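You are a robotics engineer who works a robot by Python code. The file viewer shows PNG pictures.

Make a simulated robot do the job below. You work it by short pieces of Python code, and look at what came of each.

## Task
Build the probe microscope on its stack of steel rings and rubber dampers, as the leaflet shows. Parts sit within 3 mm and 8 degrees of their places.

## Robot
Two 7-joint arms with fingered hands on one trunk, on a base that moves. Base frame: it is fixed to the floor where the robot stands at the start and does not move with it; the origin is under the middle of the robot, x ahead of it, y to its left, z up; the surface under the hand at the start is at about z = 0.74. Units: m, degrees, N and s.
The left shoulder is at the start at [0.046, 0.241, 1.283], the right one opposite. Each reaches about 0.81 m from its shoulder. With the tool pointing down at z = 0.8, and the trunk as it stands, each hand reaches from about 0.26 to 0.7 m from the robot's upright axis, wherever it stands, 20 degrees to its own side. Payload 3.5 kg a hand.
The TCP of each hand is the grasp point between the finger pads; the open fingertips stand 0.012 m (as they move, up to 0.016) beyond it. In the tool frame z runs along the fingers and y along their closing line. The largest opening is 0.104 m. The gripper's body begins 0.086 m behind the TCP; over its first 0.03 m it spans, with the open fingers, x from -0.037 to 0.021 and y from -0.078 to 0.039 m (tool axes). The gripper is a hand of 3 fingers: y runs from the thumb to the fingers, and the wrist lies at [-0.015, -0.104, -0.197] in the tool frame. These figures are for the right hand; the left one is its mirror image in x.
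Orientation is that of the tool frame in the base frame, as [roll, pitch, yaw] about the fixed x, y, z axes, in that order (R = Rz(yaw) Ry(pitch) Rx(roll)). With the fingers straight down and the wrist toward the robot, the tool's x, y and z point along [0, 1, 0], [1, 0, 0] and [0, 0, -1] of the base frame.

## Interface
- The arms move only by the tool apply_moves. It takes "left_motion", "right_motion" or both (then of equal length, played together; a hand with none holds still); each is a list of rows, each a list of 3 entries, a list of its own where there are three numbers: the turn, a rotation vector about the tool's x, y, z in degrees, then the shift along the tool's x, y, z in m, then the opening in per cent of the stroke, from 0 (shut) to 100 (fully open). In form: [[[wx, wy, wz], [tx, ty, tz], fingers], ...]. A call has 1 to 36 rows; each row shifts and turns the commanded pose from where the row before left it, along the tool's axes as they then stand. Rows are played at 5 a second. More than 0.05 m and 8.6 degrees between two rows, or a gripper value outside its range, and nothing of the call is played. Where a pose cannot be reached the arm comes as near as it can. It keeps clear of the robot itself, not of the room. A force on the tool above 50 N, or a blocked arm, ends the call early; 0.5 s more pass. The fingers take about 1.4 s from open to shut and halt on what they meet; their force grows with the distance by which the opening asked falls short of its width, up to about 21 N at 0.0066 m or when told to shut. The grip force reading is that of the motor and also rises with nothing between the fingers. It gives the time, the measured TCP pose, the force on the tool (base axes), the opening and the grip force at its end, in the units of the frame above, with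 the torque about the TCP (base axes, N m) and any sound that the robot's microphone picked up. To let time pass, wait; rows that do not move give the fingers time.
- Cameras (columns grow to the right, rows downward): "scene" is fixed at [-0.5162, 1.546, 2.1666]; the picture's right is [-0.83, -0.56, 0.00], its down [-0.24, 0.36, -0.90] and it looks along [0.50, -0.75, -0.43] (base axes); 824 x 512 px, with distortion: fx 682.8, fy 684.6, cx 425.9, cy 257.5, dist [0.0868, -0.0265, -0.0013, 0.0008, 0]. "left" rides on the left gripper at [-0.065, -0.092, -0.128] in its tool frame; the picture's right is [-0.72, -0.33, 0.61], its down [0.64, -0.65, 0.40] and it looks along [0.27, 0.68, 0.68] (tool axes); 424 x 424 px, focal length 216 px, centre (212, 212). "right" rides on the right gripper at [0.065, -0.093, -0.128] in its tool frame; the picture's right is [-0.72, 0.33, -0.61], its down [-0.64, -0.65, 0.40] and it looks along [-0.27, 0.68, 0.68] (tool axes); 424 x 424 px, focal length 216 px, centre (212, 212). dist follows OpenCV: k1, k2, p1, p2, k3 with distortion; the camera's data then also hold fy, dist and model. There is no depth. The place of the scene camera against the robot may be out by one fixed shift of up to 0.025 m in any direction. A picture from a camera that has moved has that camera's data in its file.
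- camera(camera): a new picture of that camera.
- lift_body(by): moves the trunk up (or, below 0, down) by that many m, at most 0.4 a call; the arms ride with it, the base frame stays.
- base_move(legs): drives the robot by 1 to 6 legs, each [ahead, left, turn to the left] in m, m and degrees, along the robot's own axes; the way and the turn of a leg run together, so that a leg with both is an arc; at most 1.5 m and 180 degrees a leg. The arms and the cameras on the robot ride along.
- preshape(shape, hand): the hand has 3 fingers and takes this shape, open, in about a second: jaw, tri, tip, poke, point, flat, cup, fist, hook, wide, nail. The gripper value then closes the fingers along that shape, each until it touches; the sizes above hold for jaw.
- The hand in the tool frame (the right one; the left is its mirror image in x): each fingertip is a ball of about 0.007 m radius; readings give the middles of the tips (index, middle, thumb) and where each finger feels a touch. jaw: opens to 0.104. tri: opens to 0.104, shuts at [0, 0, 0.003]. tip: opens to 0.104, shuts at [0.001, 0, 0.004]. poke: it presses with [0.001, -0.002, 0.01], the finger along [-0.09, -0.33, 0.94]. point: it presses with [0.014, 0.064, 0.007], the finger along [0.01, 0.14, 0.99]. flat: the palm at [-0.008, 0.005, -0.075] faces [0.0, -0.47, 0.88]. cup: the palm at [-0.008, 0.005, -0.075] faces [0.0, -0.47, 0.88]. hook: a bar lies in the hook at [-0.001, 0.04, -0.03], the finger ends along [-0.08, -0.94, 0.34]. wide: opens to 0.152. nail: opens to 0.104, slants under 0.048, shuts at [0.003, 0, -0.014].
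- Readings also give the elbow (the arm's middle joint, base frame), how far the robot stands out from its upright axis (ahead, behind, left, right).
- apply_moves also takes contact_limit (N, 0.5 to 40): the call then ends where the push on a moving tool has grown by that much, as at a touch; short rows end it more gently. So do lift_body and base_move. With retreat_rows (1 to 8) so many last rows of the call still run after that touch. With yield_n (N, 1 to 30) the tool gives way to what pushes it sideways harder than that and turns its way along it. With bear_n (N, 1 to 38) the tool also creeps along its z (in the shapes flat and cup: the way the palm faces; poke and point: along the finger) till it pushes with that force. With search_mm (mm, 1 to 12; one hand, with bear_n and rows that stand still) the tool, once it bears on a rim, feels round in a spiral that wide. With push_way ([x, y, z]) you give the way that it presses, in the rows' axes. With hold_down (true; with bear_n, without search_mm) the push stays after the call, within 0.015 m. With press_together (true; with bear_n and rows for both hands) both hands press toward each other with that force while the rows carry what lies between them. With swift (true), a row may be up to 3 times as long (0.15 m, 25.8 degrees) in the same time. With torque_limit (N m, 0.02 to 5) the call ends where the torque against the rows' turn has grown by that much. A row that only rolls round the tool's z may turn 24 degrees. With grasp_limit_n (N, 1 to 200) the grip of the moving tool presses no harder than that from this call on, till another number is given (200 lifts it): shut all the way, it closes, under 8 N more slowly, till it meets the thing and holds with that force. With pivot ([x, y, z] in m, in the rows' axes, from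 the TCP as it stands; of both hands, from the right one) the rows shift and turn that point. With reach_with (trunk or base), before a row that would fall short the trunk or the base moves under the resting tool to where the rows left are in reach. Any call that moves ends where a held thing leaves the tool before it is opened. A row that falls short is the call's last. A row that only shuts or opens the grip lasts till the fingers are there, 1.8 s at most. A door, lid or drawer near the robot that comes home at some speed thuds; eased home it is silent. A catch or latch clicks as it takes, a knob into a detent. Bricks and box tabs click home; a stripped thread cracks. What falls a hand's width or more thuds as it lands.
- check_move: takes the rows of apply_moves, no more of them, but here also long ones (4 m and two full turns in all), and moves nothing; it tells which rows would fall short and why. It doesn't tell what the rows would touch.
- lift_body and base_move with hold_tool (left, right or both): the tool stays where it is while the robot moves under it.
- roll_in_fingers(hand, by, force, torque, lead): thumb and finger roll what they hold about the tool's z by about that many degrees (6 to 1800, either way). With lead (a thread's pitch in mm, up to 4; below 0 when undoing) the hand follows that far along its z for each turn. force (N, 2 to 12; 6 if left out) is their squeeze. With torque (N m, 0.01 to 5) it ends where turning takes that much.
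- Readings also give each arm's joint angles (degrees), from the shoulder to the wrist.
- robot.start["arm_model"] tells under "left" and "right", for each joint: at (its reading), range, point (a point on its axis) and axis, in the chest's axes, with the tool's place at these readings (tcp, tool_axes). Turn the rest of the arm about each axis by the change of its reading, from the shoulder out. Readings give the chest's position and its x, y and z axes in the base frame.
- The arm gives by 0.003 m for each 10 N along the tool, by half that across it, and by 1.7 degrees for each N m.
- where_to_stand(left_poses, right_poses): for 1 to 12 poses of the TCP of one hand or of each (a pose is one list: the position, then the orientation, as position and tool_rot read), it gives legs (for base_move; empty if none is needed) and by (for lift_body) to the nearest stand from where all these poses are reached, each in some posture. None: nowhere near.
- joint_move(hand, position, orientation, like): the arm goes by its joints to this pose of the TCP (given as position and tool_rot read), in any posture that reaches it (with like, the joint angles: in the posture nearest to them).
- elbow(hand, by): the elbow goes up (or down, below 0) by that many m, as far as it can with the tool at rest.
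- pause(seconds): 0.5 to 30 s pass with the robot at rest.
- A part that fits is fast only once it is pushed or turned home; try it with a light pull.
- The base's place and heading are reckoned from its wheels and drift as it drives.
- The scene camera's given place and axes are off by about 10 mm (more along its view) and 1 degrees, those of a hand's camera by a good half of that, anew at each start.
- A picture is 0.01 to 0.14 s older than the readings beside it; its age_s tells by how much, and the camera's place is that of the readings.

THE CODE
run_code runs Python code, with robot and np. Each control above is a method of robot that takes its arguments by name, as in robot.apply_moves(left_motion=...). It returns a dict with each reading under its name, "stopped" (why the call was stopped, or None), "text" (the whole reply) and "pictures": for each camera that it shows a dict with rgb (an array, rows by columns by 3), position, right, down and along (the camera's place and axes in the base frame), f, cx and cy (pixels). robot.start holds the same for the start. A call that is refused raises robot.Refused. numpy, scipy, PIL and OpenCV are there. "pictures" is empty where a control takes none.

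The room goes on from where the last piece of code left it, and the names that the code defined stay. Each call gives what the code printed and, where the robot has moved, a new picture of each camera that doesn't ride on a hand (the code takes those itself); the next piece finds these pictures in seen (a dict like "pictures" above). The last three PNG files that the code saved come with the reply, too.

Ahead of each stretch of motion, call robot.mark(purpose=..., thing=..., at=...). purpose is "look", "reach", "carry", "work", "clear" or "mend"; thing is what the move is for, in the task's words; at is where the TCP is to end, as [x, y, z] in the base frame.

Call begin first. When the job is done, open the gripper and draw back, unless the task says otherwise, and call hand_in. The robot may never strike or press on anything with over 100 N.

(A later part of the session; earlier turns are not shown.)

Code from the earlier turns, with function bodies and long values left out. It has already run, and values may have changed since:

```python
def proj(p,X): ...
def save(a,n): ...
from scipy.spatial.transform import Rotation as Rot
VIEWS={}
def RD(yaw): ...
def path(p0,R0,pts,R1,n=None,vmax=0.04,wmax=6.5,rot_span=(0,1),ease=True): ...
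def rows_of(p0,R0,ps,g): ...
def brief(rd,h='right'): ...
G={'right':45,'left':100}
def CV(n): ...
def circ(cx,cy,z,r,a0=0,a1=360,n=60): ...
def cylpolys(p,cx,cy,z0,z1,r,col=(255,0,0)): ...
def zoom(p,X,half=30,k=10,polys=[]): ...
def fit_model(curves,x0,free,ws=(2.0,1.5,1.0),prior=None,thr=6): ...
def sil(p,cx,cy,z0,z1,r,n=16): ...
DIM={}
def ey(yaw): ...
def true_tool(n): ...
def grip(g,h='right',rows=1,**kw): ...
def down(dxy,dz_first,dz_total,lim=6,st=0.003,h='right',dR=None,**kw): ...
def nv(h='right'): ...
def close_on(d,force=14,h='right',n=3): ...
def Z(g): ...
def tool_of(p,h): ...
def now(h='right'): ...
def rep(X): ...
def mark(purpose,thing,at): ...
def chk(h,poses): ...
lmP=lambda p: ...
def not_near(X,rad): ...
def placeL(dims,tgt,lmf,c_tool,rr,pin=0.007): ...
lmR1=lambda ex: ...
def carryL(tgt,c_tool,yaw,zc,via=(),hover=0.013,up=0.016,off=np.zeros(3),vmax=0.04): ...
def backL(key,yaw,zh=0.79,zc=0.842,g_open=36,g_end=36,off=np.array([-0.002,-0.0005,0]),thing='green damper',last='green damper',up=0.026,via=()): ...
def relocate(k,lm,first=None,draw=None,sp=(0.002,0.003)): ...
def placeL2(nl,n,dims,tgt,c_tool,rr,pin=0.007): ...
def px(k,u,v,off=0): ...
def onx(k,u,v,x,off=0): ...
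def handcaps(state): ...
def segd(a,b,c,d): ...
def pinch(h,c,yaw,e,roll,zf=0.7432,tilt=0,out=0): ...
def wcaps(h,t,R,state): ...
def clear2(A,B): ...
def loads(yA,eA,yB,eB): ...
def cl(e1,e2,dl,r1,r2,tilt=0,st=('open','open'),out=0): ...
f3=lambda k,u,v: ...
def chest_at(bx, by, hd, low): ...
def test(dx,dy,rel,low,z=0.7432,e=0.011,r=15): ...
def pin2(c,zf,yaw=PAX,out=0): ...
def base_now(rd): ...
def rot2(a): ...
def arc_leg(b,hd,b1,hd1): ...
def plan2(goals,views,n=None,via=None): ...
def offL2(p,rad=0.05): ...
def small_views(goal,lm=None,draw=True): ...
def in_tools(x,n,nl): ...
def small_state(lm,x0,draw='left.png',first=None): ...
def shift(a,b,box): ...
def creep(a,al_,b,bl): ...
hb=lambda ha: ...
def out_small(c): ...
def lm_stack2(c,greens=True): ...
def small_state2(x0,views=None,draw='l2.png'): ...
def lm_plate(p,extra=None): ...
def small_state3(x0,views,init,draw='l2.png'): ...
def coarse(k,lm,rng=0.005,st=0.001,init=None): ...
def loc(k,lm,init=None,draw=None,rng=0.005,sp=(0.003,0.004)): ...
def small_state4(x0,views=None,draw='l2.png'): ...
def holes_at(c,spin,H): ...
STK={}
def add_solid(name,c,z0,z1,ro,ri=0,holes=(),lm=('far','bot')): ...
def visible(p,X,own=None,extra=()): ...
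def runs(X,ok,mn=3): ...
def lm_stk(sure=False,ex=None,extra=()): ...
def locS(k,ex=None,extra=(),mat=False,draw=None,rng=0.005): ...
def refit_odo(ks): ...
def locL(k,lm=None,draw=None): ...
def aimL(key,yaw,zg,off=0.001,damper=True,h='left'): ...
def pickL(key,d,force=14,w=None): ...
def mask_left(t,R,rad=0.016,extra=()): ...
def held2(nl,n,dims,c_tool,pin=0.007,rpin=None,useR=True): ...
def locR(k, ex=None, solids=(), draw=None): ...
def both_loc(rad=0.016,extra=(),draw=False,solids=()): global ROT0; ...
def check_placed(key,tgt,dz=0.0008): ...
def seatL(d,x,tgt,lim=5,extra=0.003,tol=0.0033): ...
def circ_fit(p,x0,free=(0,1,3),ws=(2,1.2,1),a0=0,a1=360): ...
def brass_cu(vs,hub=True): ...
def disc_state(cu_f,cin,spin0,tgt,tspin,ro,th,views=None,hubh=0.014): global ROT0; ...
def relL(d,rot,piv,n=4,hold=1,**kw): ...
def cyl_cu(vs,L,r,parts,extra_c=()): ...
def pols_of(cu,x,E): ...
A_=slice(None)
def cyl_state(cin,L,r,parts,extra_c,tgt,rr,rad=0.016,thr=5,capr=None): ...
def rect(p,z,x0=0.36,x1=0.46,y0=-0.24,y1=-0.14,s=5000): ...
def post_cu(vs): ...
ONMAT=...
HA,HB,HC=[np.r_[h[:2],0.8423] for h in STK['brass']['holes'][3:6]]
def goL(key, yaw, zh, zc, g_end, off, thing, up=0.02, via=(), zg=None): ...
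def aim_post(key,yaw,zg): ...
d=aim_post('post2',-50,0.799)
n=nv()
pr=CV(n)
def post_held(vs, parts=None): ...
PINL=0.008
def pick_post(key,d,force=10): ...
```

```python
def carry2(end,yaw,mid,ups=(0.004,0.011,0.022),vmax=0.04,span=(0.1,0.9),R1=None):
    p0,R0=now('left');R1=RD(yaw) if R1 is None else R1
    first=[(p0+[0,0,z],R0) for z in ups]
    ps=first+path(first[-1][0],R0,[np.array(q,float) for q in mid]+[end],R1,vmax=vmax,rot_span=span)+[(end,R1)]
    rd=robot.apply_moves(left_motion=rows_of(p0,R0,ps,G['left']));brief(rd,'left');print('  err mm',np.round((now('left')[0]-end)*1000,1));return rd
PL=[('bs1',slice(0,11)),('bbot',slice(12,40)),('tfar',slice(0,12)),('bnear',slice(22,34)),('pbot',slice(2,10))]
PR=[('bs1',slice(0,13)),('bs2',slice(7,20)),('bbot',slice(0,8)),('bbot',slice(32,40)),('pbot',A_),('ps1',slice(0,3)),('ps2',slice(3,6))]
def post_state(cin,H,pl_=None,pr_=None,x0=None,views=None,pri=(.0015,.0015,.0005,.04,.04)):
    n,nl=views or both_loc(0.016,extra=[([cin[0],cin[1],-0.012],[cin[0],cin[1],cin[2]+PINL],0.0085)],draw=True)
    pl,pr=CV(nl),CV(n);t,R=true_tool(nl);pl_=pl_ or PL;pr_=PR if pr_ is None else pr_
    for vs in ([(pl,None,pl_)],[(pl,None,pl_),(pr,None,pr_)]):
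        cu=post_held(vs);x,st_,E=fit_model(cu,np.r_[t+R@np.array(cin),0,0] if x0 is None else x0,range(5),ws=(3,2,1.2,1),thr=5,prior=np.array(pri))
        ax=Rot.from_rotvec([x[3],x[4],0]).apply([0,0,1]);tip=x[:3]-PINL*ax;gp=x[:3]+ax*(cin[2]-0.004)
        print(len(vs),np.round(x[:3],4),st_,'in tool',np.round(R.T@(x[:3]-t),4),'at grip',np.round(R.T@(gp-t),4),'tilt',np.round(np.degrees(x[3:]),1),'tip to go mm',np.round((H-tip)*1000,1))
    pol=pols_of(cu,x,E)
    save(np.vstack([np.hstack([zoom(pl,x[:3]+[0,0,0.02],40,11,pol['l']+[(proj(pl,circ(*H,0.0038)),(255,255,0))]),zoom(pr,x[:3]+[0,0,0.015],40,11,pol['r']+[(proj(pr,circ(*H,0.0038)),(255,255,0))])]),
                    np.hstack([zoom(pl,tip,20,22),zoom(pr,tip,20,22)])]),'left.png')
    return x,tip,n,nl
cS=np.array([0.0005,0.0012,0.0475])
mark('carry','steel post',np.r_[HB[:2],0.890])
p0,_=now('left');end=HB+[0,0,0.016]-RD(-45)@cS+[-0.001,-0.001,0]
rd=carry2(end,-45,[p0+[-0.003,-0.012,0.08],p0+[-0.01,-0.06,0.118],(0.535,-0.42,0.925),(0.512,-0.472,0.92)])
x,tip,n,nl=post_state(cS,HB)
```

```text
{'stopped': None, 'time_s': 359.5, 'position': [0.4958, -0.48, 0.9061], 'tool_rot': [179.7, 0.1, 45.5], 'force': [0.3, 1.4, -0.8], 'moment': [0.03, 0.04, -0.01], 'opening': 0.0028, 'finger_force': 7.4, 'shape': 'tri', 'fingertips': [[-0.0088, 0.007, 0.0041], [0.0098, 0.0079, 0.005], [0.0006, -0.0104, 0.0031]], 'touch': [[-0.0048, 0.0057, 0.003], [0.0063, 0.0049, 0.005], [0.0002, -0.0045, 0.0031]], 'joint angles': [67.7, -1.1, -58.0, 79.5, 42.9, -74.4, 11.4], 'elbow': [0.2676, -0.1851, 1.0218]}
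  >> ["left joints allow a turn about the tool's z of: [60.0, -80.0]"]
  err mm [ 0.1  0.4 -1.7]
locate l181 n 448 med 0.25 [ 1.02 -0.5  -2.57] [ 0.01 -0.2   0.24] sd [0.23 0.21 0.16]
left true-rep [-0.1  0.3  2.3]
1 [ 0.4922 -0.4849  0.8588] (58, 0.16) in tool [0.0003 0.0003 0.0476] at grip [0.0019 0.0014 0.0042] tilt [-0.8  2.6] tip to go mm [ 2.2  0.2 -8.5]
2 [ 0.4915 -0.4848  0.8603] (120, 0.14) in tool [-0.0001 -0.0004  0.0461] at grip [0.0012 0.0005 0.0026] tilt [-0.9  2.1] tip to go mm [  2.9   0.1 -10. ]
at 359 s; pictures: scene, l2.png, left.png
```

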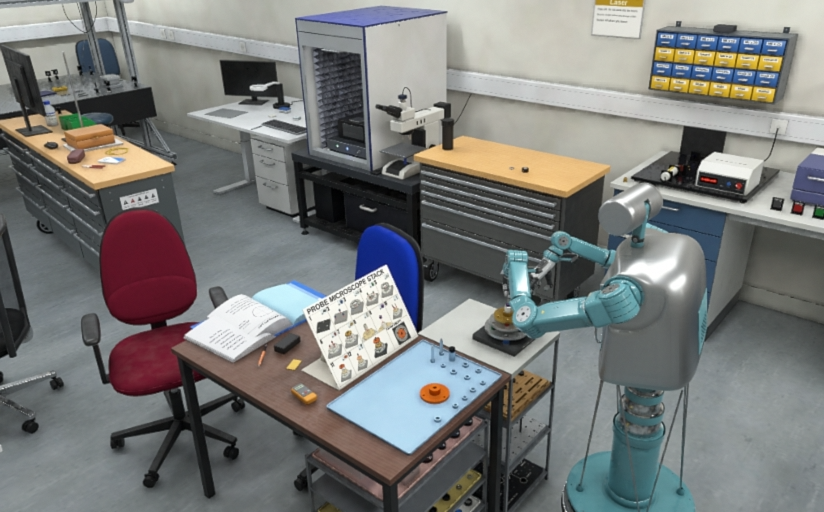

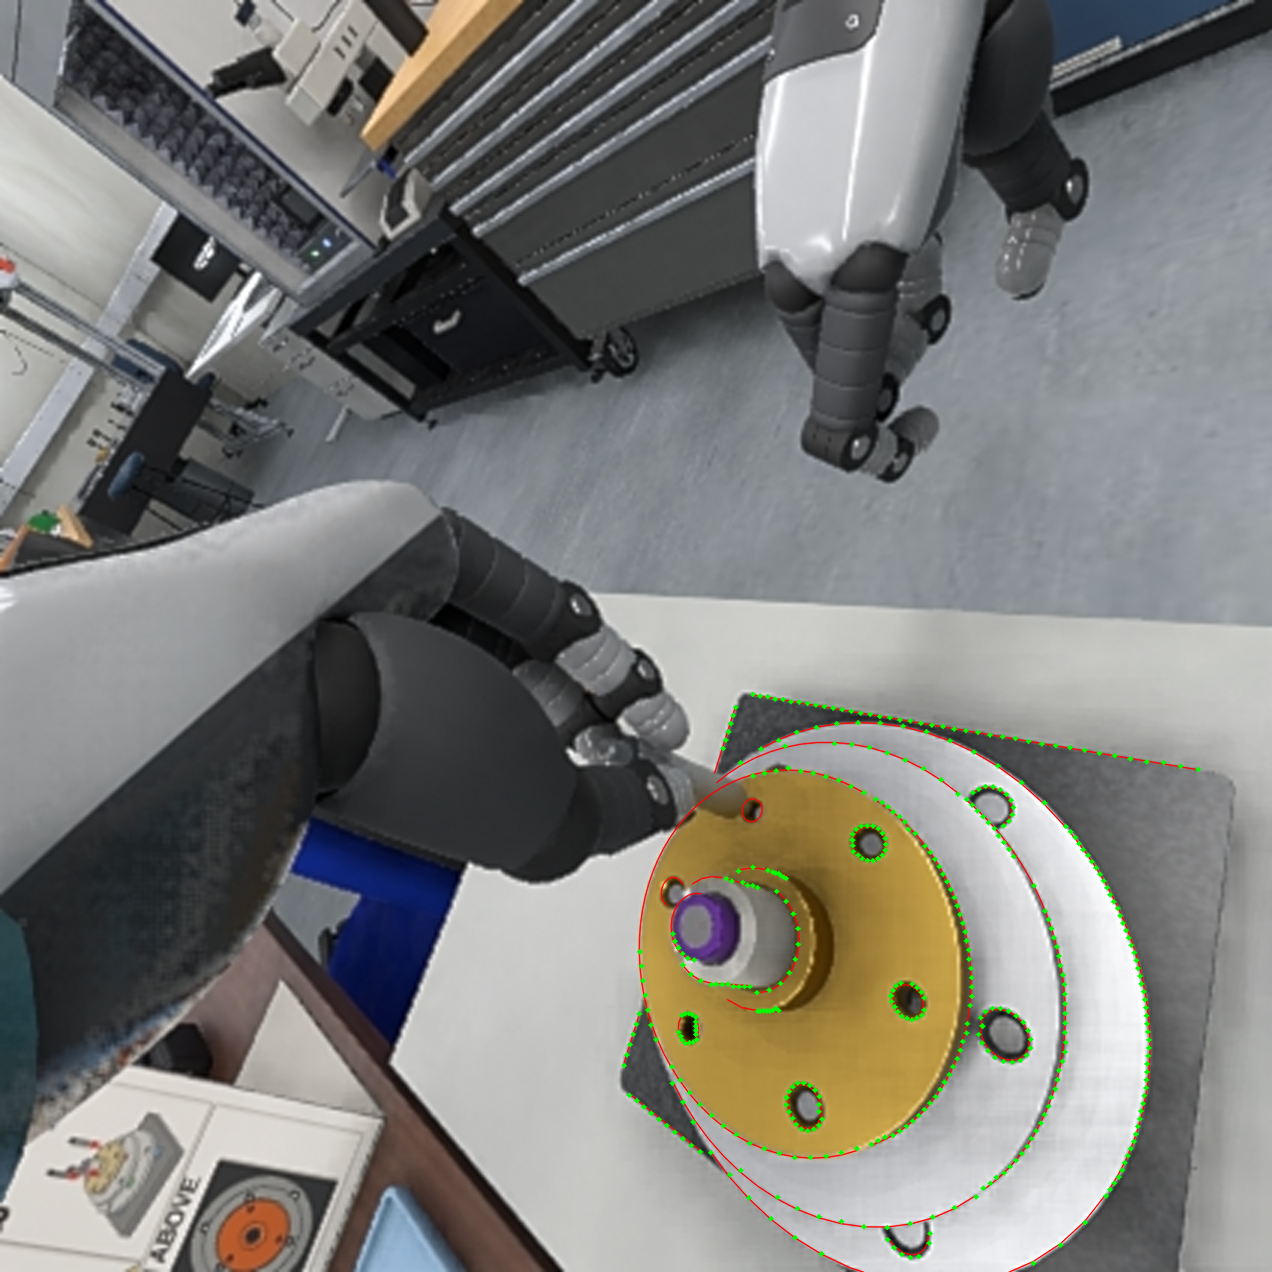

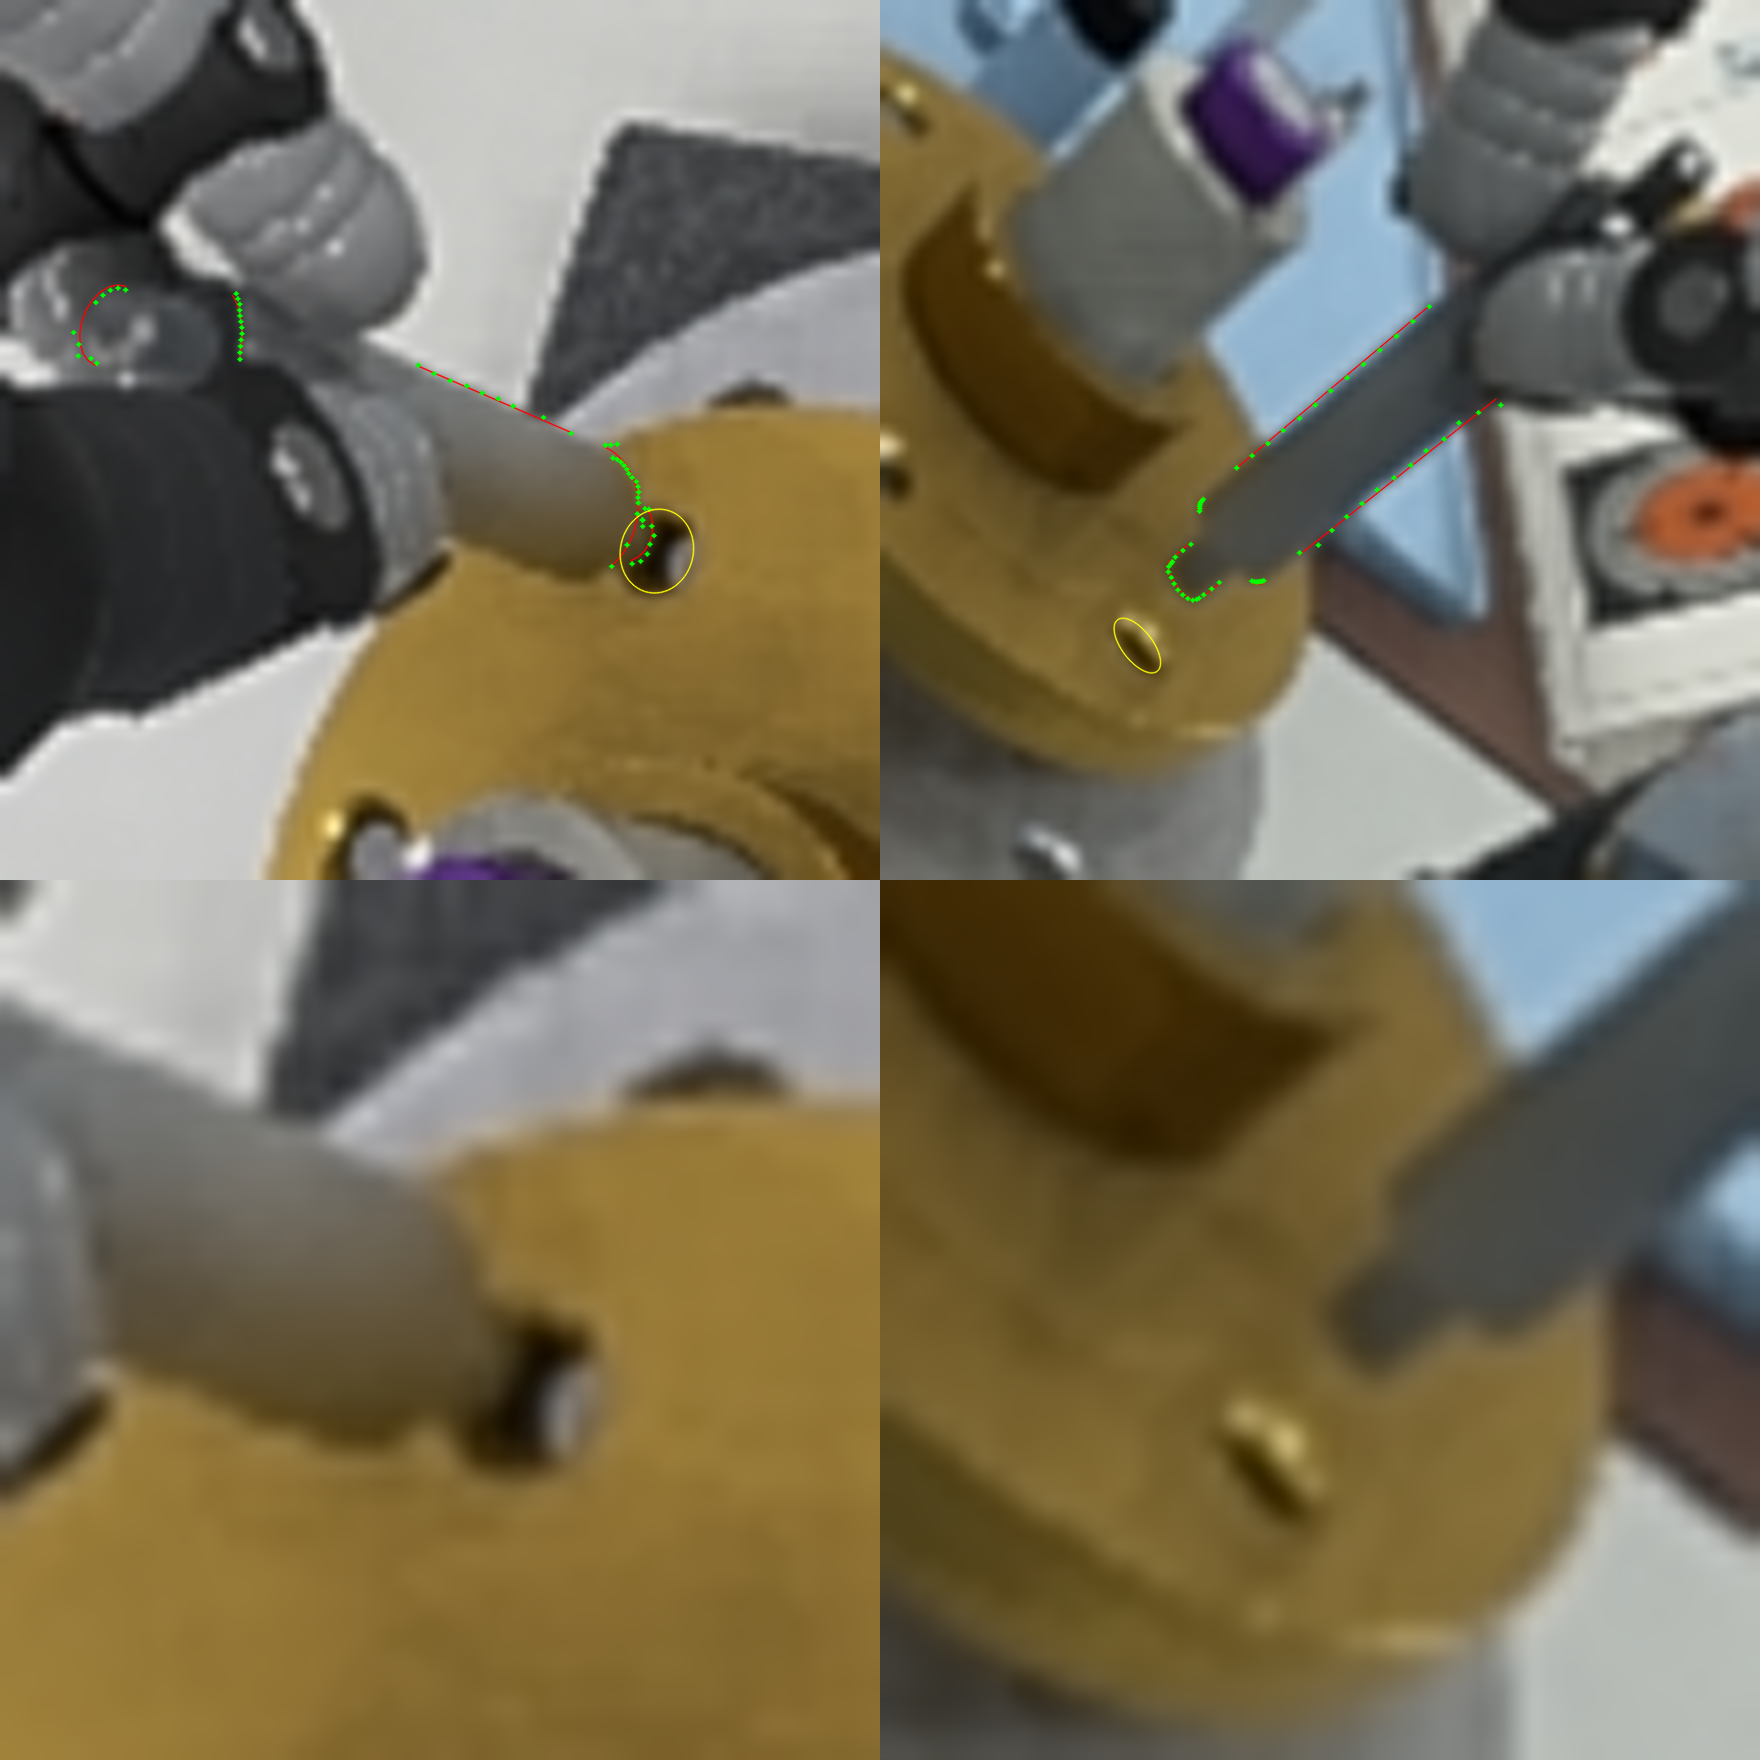

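```python
d=HB-tip
rd=relL([d[0],d[1],d[2]+0.004],[-np.degrees(x[3]),-np.degrees(x[4]),0],tip,n=3,hold=1)
cS=np.array([-0.0001,-0.0004,0.0463])
x,tip,n,nl=post_state(cS,HB)
```

```text
{'stopped': None, 'time_s': 360.3, 'position': [0.4977, -0.4811, 0.901], 'tool_rot': [178.8, -2.0, 45.5], 'force': [0.5, -0.2, -0.2], 'moment': [0.0, -0.03, 0.03], 'opening': 0.0028, 'finger_force': 7.4, 'shape': 'tri', 'fingertips': [[-0.0088, 0.007, 0.0041], [0.0098, 0.0079, 0.005], [0.0006, -0.0104, 0.0031]], 'touch': [[-0.0049, 0.0055, 0.0045], [0.0066, 0.0059, 0.0057], [-0.0006, -0.0049, 0.0028]], 'joint angles': [67.1, -0.9, -59.2, 80.3, 40.5, -73.2, 11.8], 'elbow': [0.2665, -0.1847, 1.0168]}
  >> ["left joints allow a turn about the tool's z of: [60.0, -80.0]"]
locate l183 n 440 med 0.27 [ 1.56 -0.99 -1.07] [ 0.06 -0.3   0.35] sd [0.24 0.23 0.15]
left true-rep [-0.3  0.7  0.6]
1 [ 0.4948 -0.4847  0.855 ] (64, 0.21) in tool [-0.0002 -0.0005  0.0464] at grip [0.0013 0.0005 0.0042] tilt [0.  0.4] tip to go mm [-0.7 -0.2 -4.7]
2 [ 0.495  -0.4848  0.8554] (123, 0.15) in tool [-0.0001 -0.0003  0.046 ] at grip [0.0011 0.0004 0.0037] tilt [-0.1 -0.1] tip to go mm [-1.   0.  -5.1]
at 360 s; pictures: scene, l2.png, left.png
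```

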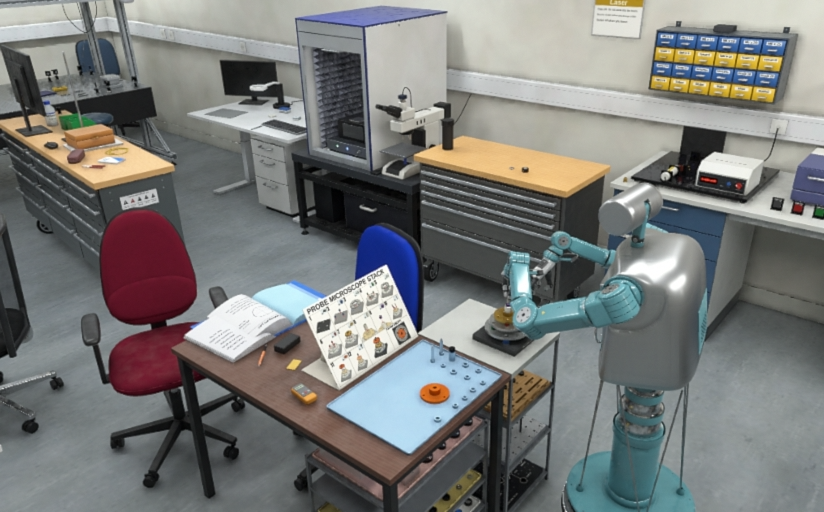

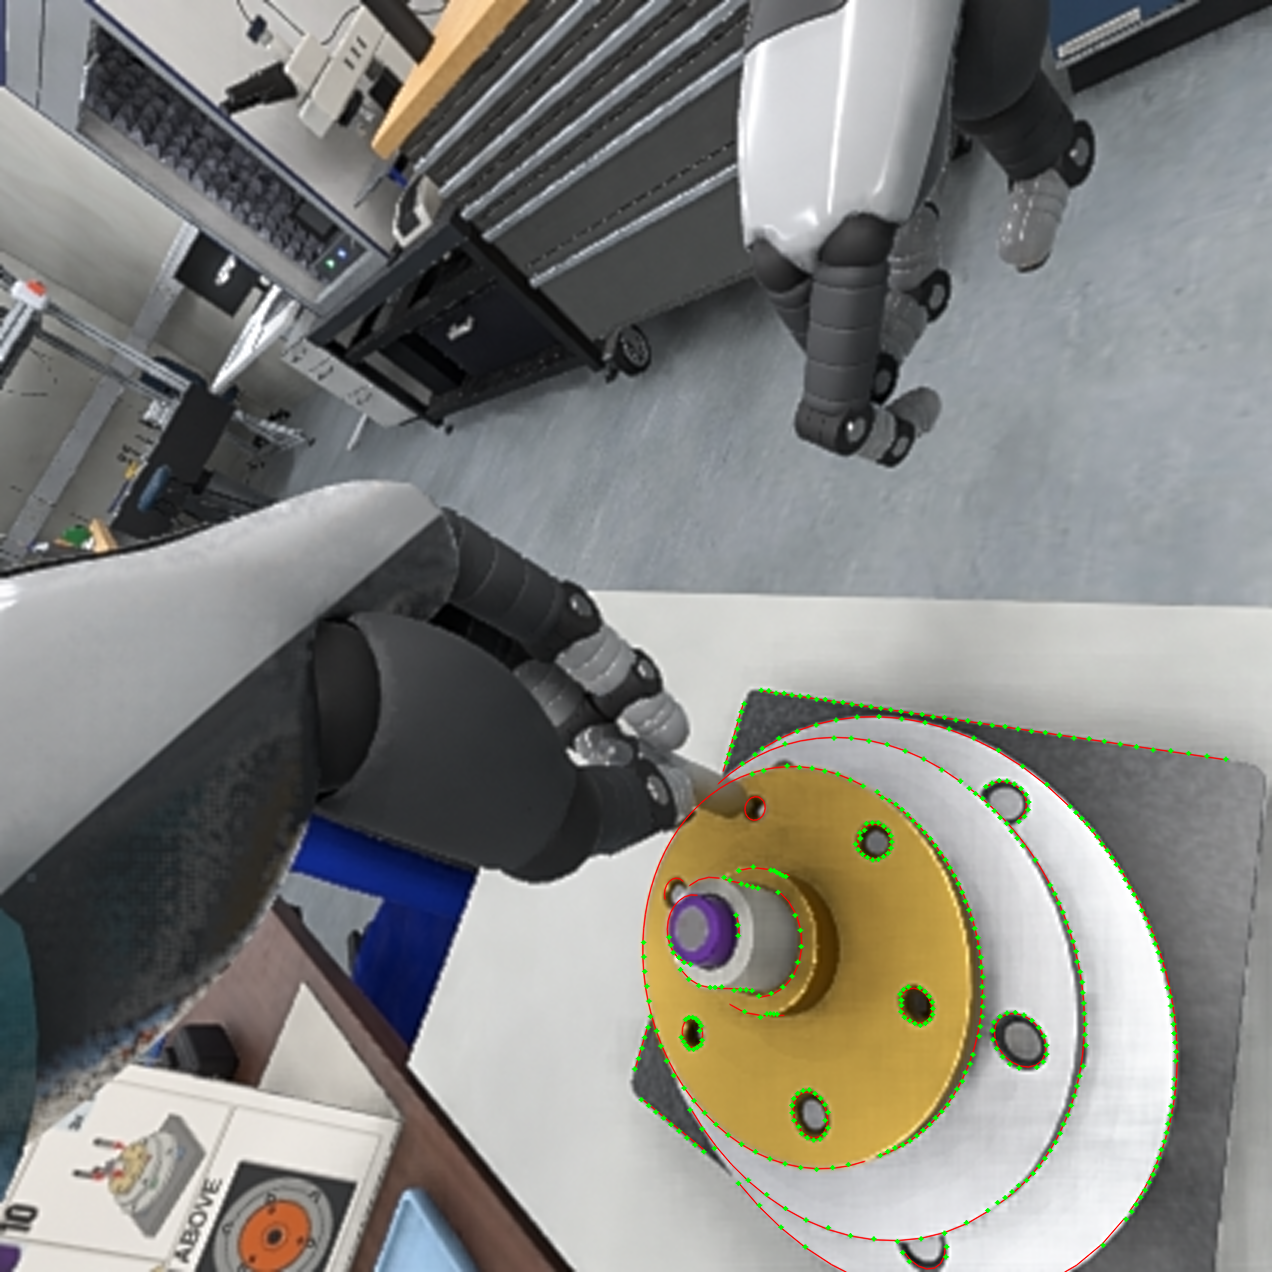

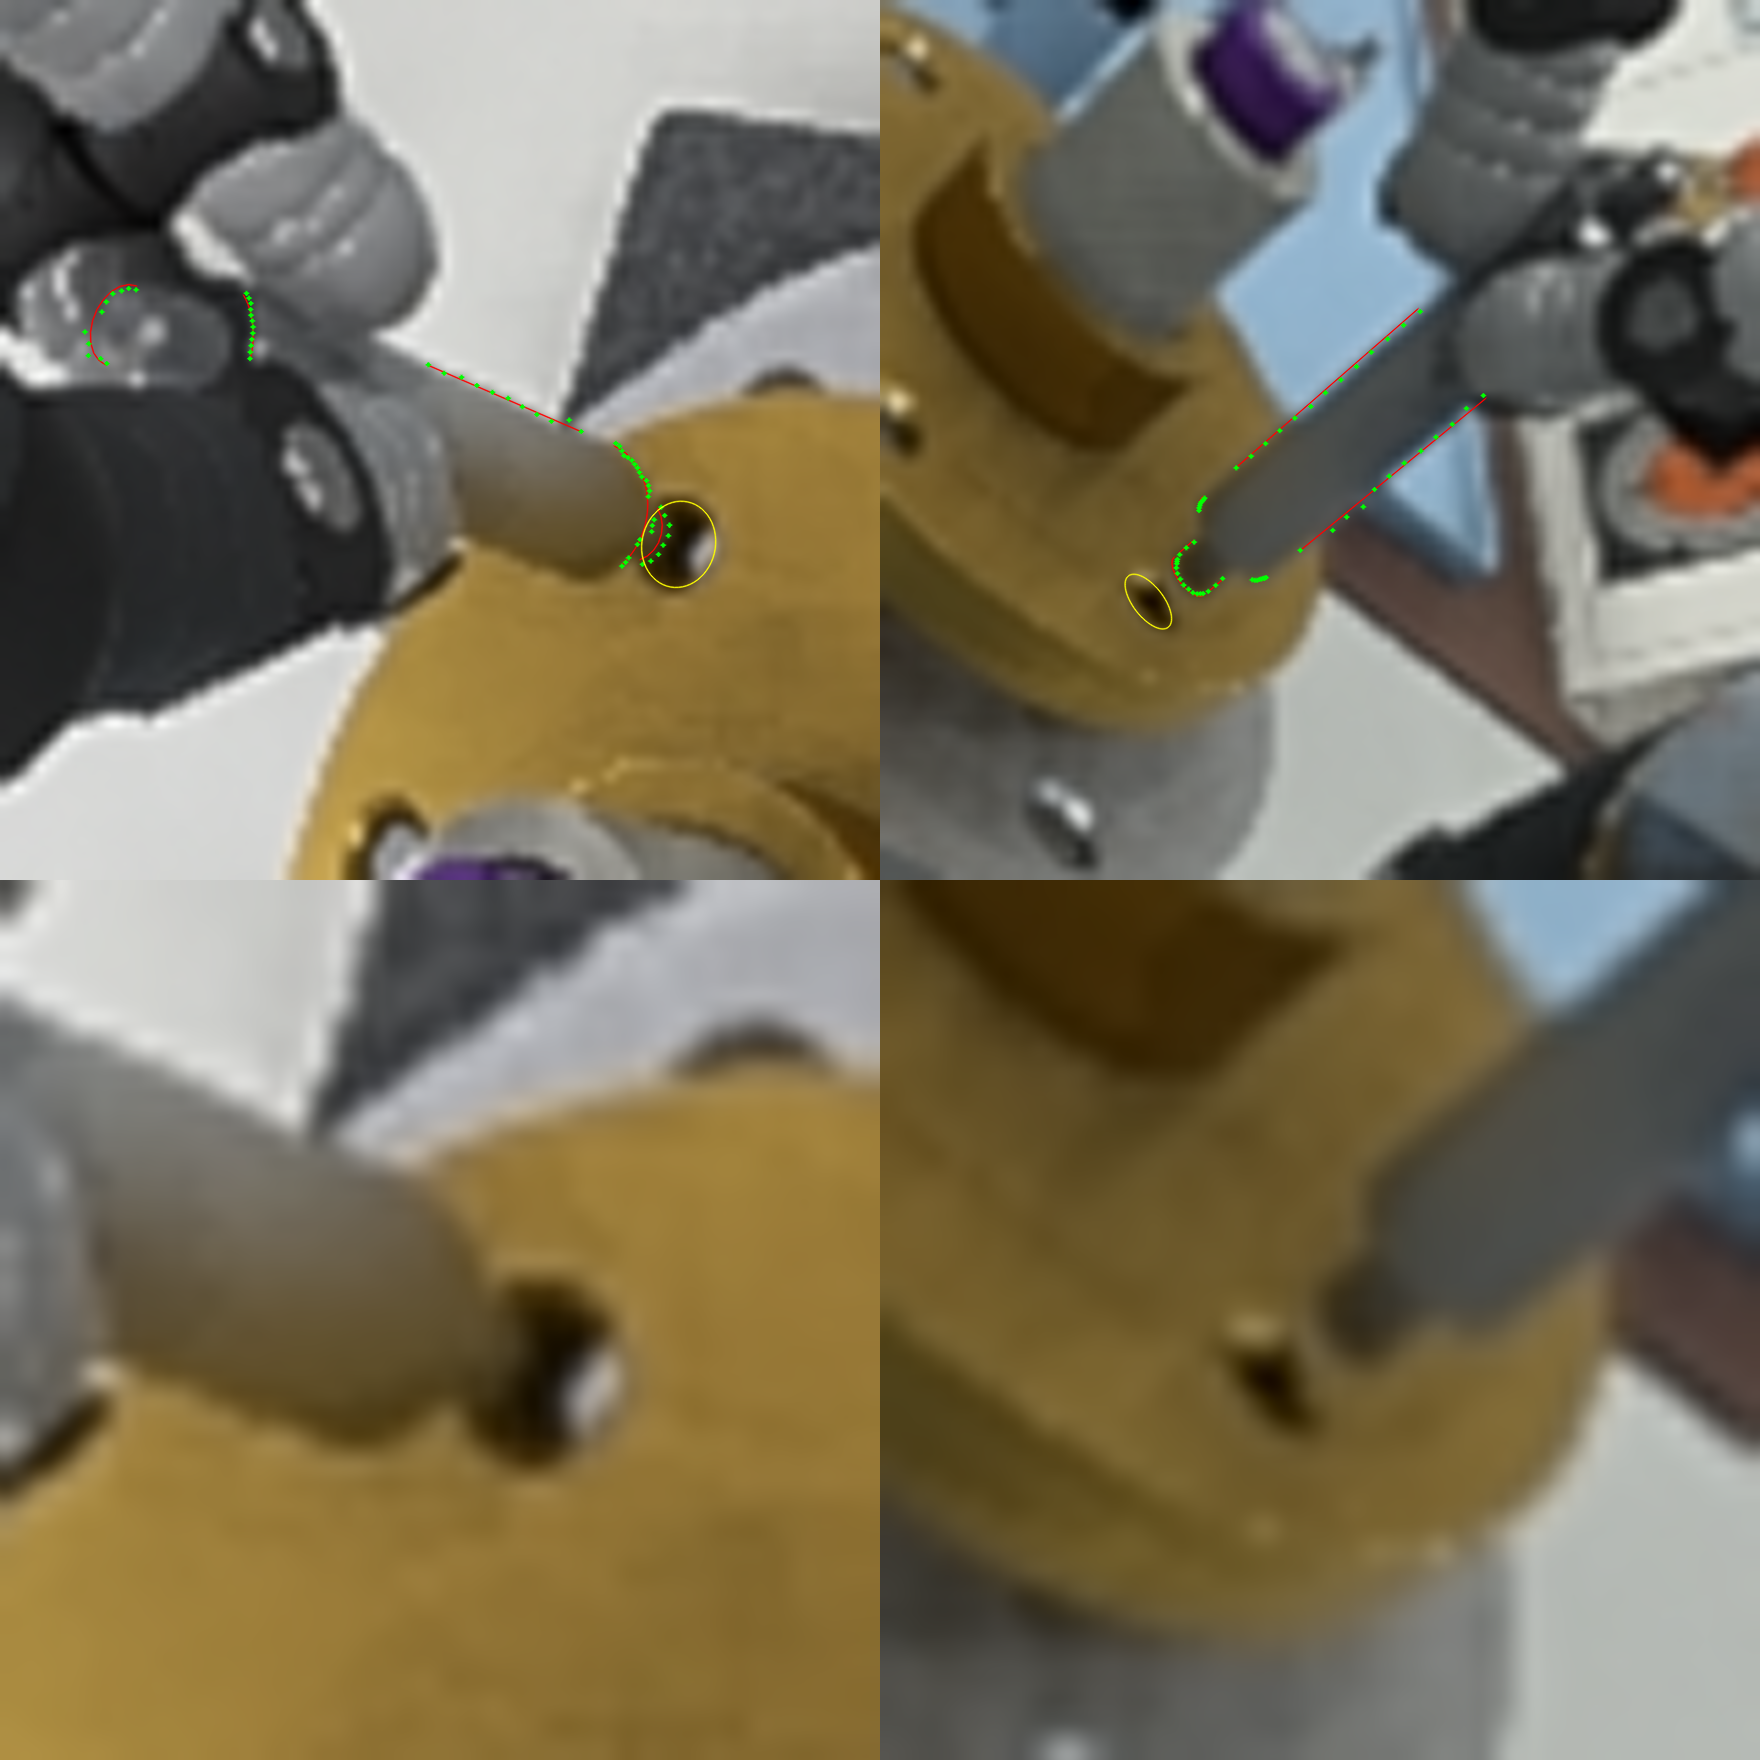

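```python
rd=down((-0.0008,0.0),0.003,0.0156,lim=4,h='left')
PL2=[('bs1',slice(0,11)),('bbot',slice(12,40)),('tfar',slice(0,12)),('bnear',slice(22,34))];PR2=[('bs1',slice(0,13)),('bs2',slice(7,20)),('bbot',A_)]
x,tip,n,nl=post_state(cS,HB,PL2,PR2)
```

```text
{'stopped': "stopped in row 7 (left hand): the force on the tool changed by as much as was asked; the commanded pose now lies on the row's line, as far along as the tool got", 'time_s': 362.4, 'position': [0.4962, -0.4794, 0.8887], 'tool_rot': [178.9, -2.0, 45.5], 'force': [0.5, 0.7, 1.5], 'moment': [-0.02, -0.02, 0.01], 'opening': 0.003, 'finger_force': 9.4, 'shape': 'tri', 'fingertips': [[-0.0097, 0.0057, 0.0029], [0.0098, 0.0079, 0.005], [0.0011, -0.0097, 0.0027]], 'touch': [[-0.0041, 0.0031, 0.0036], [0.0061, 0.0054, 0.0049], [0.0001, -0.0046, 0.0026]], 'joint angles': [65.8, -0.8, -59.8, 80.0, 39.6, -72.0, 11.7], 'elbow': [0.2596, -0.1862, 1.0084]}
  >> ["left joints allow a turn about the tool's z of: [60.0, -80.0]", "stopped in row 7 (left hand): the force on the tool changed by as much as was asked; the commanded pose now lies on the row's line, as far along as the tool got"]
  moved mm [ -1.8   0.2 -12.8] at [ 0.4923 -0.4857  0.888 ]
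locate l185 n 428 med 0.24 [ 1.93  0.48 -1.48] [ 0.24 -0.34  0.26] sd [0.23 0.22 0.13]
left true-rep [0.6 0.3 0.7]
1 [ 0.4939 -0.4849  0.8426] (61, 0.1) in tool [-0.0003 -0.0004  0.0462] at grip [0.0012 0.0004 0.0039] tilt [-0.2  0.4] tip to go mm [0.2 0.1 7.7]
2 [ 0.4935 -0.4848  0.8433] (128, 0.11) in tool [-0.0006 -0.0008  0.0454] at grip [ 0.0008 -0.0001  0.0031] tilt [-0.2  0.2] tip to go mm [0.6 0.  7. ]
at 362 s; pictures: scene, l2.png, left.png
```

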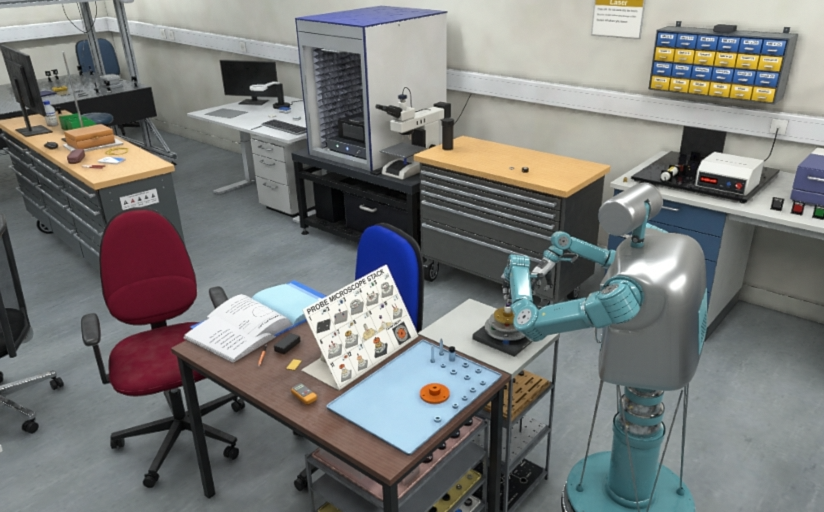

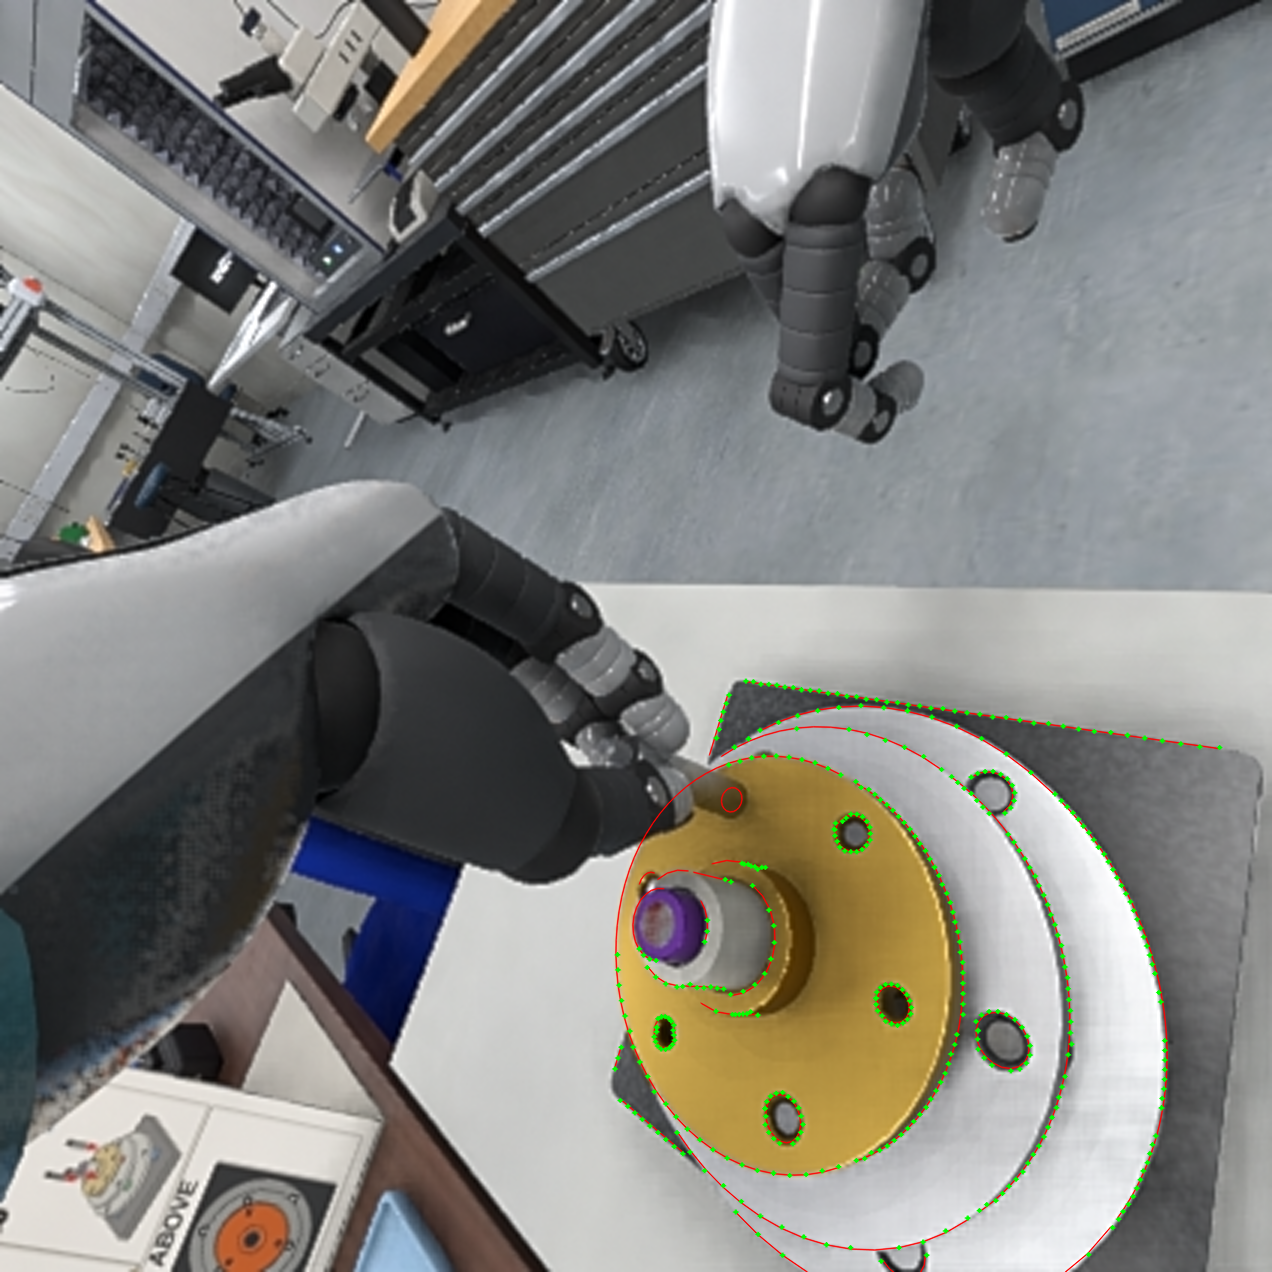

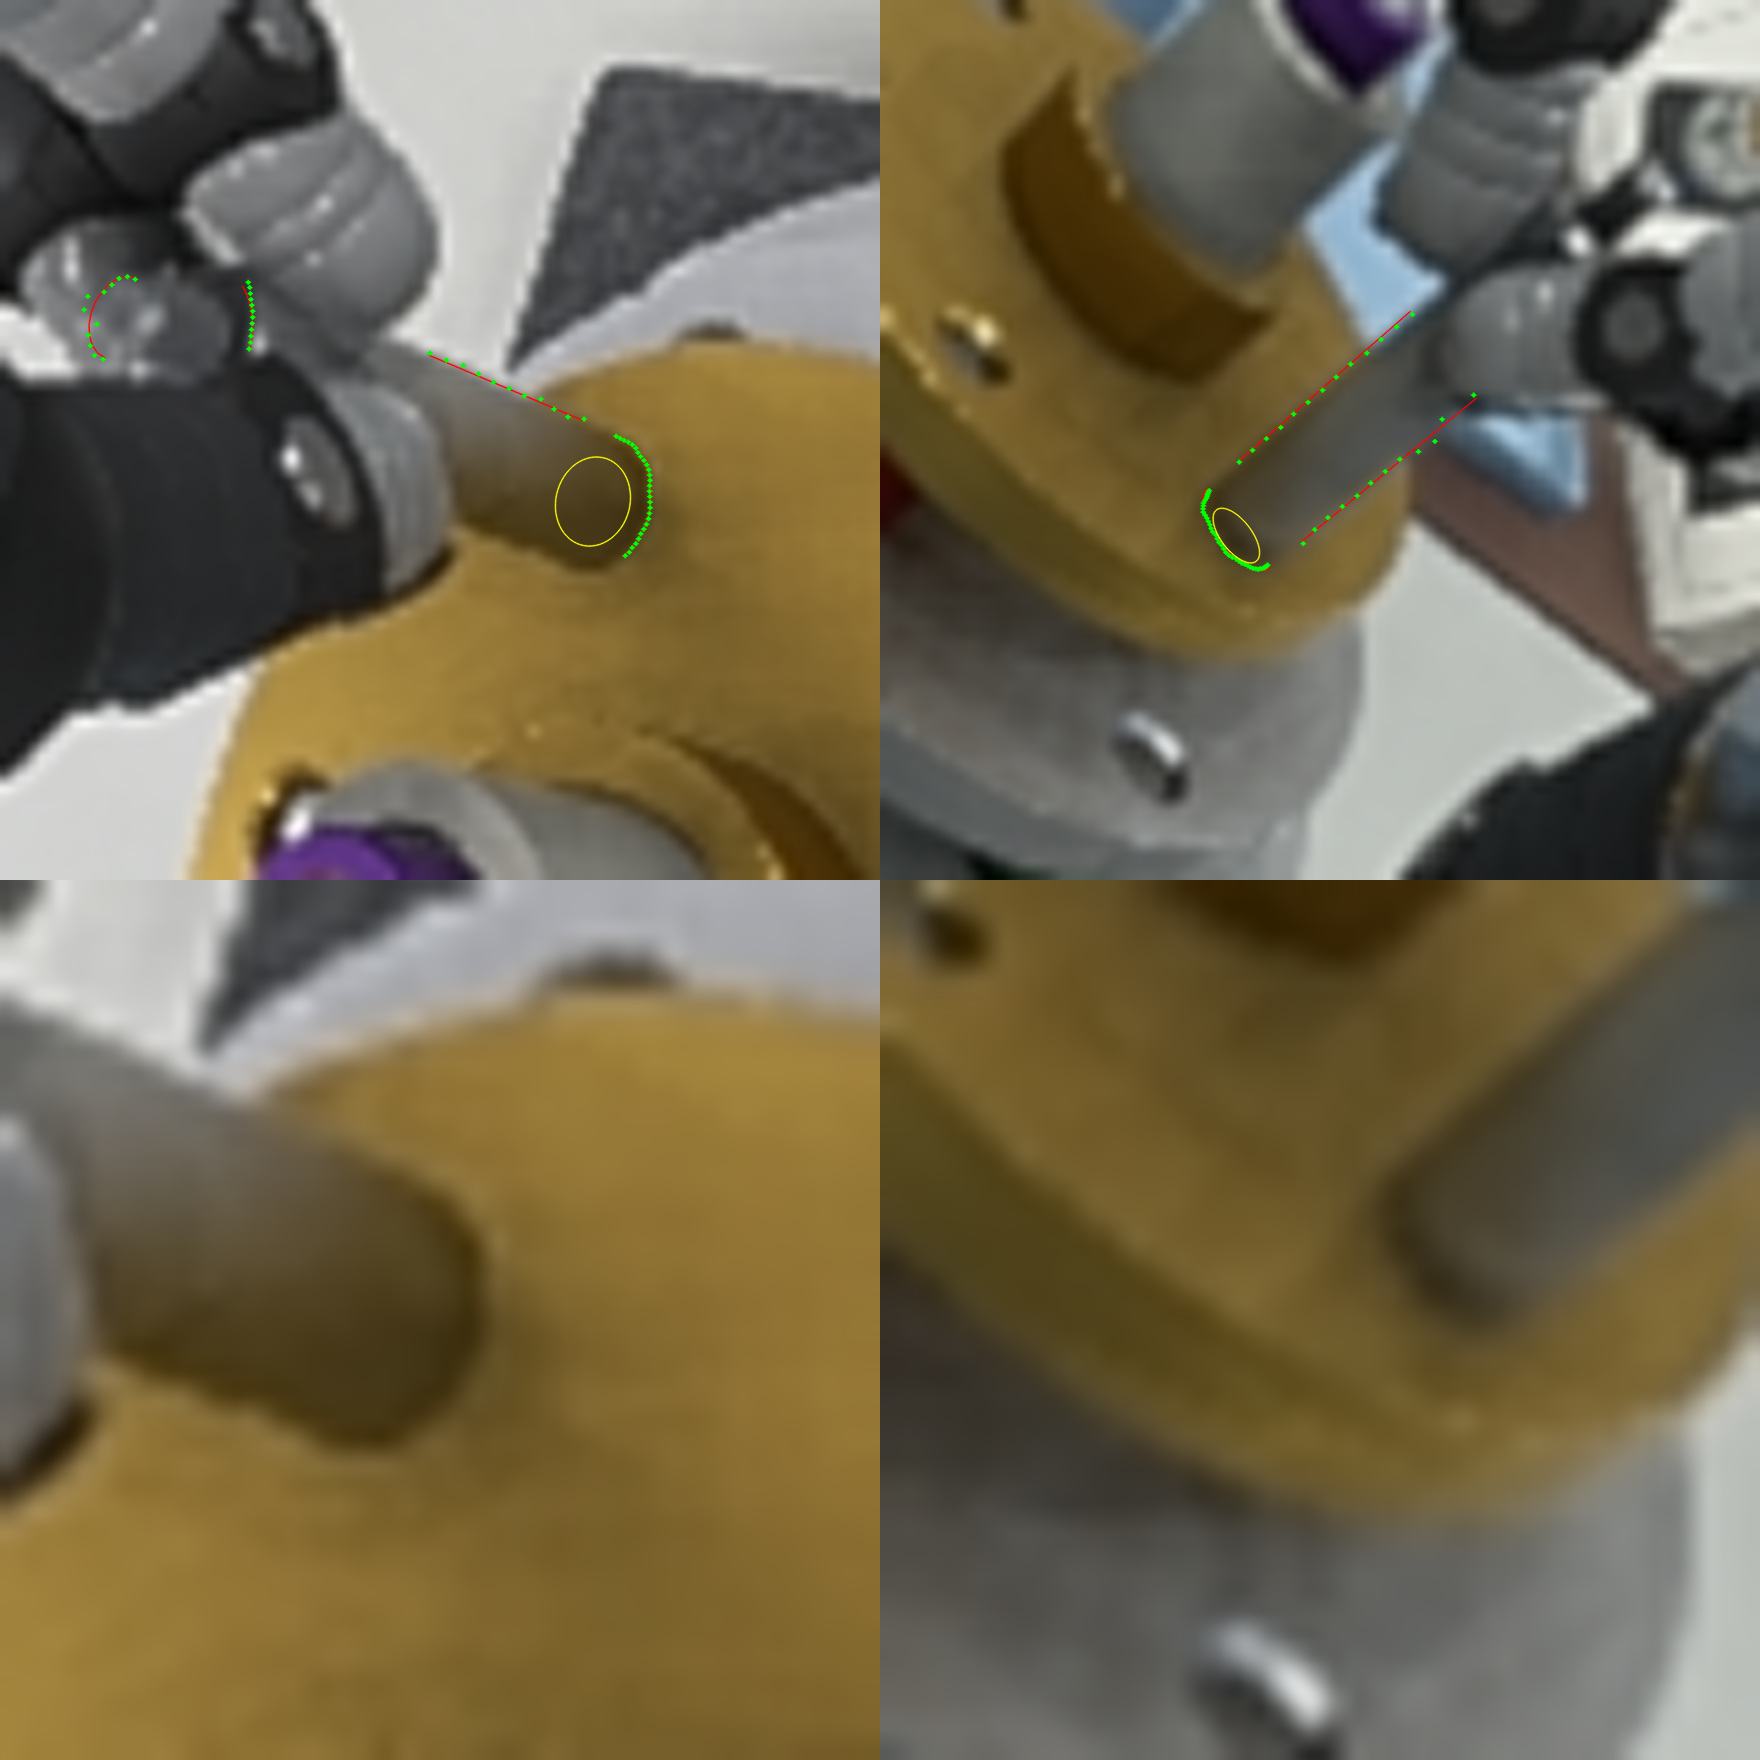

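```python
mark('clear','steel post',np.r_[HB[:2],0.92])
rd=robot.apply_moves(left_motion=[Z(20)]);G['left']=20;brief(rd,'left')
add_solid('postB',HB,0.8428,0.8943,0.00588,0,(),lm=('s1','s2','bot'))
STK['brass']['holes']=[h for h in STK['brass']['holes'] if np.hypot(*(h[:2]-HB[:2]))>0.002]
rd=goL('post1',-10,0.831,0.872,24,np.array([-0.003,-0.003,0]),'steel post',up=0.03,zg=0.799,via=[np.array([0.55,-0.34,0.915])])
d=aim_post('post1',-10,0.799)
def show_post(Hs):
    n=nv();locR(n);pr=CV(n);pol=[]
    for H in Hs: pol+=cylpolys(pr,H[0],H[1],0.8423,0.8943,0.0059,(255,255,0))+cylpolys(pr,H[0],H[1],0.8943,0.9023,0.003,(255,0,0))
    save(zoom(pr,np.array([0.4771,-0.4486,0.87]),65,8,pol),'right.png');return n
show_post([HB])
```

```text
{'stopped': None, 'time_s': 363.6, 'position': [0.4959, -0.4797, 0.8884], 'tool_rot': [178.9, -2.0, 45.5], 'force': [0.2, 0.5, 0.1], 'mean force': [0.24, 0.1, 0.46], 'moment': [0.01, 0.05, 0.02], 'opening': 0.0201, 'finger_force': 0.0, 'shape': 'tri', 'fingertips': [[-0.009, 0.0174, 0.0036], [0.0093, 0.0178, 0.0039], [-0.0002, -0.0181, 0.0026]], 'joint angles': [65.8, -0.8, -59.8, 79.9, 39.7, -72.0, 11.7], 'elbow': [0.2596, -0.1862, 1.0084]}
  >> ["left joints allow a turn about the tool's z of: [60.0, -80.0]"]
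{'stopped': None, 'time_s': 367.5, 'position': [0.6196, -0.1484, 0.8349], 'tool_rot': [-180.0, 0.0, 80.6], 'force': [-0.3, 0.3, 0.0], 'moment': [0.0, 0.0, -0.04], 'opening': 0.0249, 'finger_force': 0.1, 'shape': 'tri', 'fingertips': [[-0.0094, 0.0201, 0.0039], [0.0084, 0.0196, 0.0041], [0.0, -0.0195, 0.0032]], 'joint angles': [66.8, 18.9, -44.3, 53.5, 43.6, -58.1, 3.4], 'elbow': [0.2411, -0.0774, 1.0246]}
  >> ["left joints allow a turn about the tool's z of: [30.0, -70.0]"]
  err mm [-0.1  1.4  1.2]
locate l186 n 207 med 0.22 [ 3.65  1.79 -0.14] [-0.15 -0.26  0.34] sd [0.35 0.46 0.37]
l186 post1 [ 0.6237 -0.155 ] (98, 0.16) shift [ 0.1 -0.2] to go mm [  0.7  -0.6 -33.3] rot [-0.27 -0.18 -0.22] true-rep [2.9 2.  0.1]
at 368 s; pictures: scene, l2.png, left.png, right.png
```

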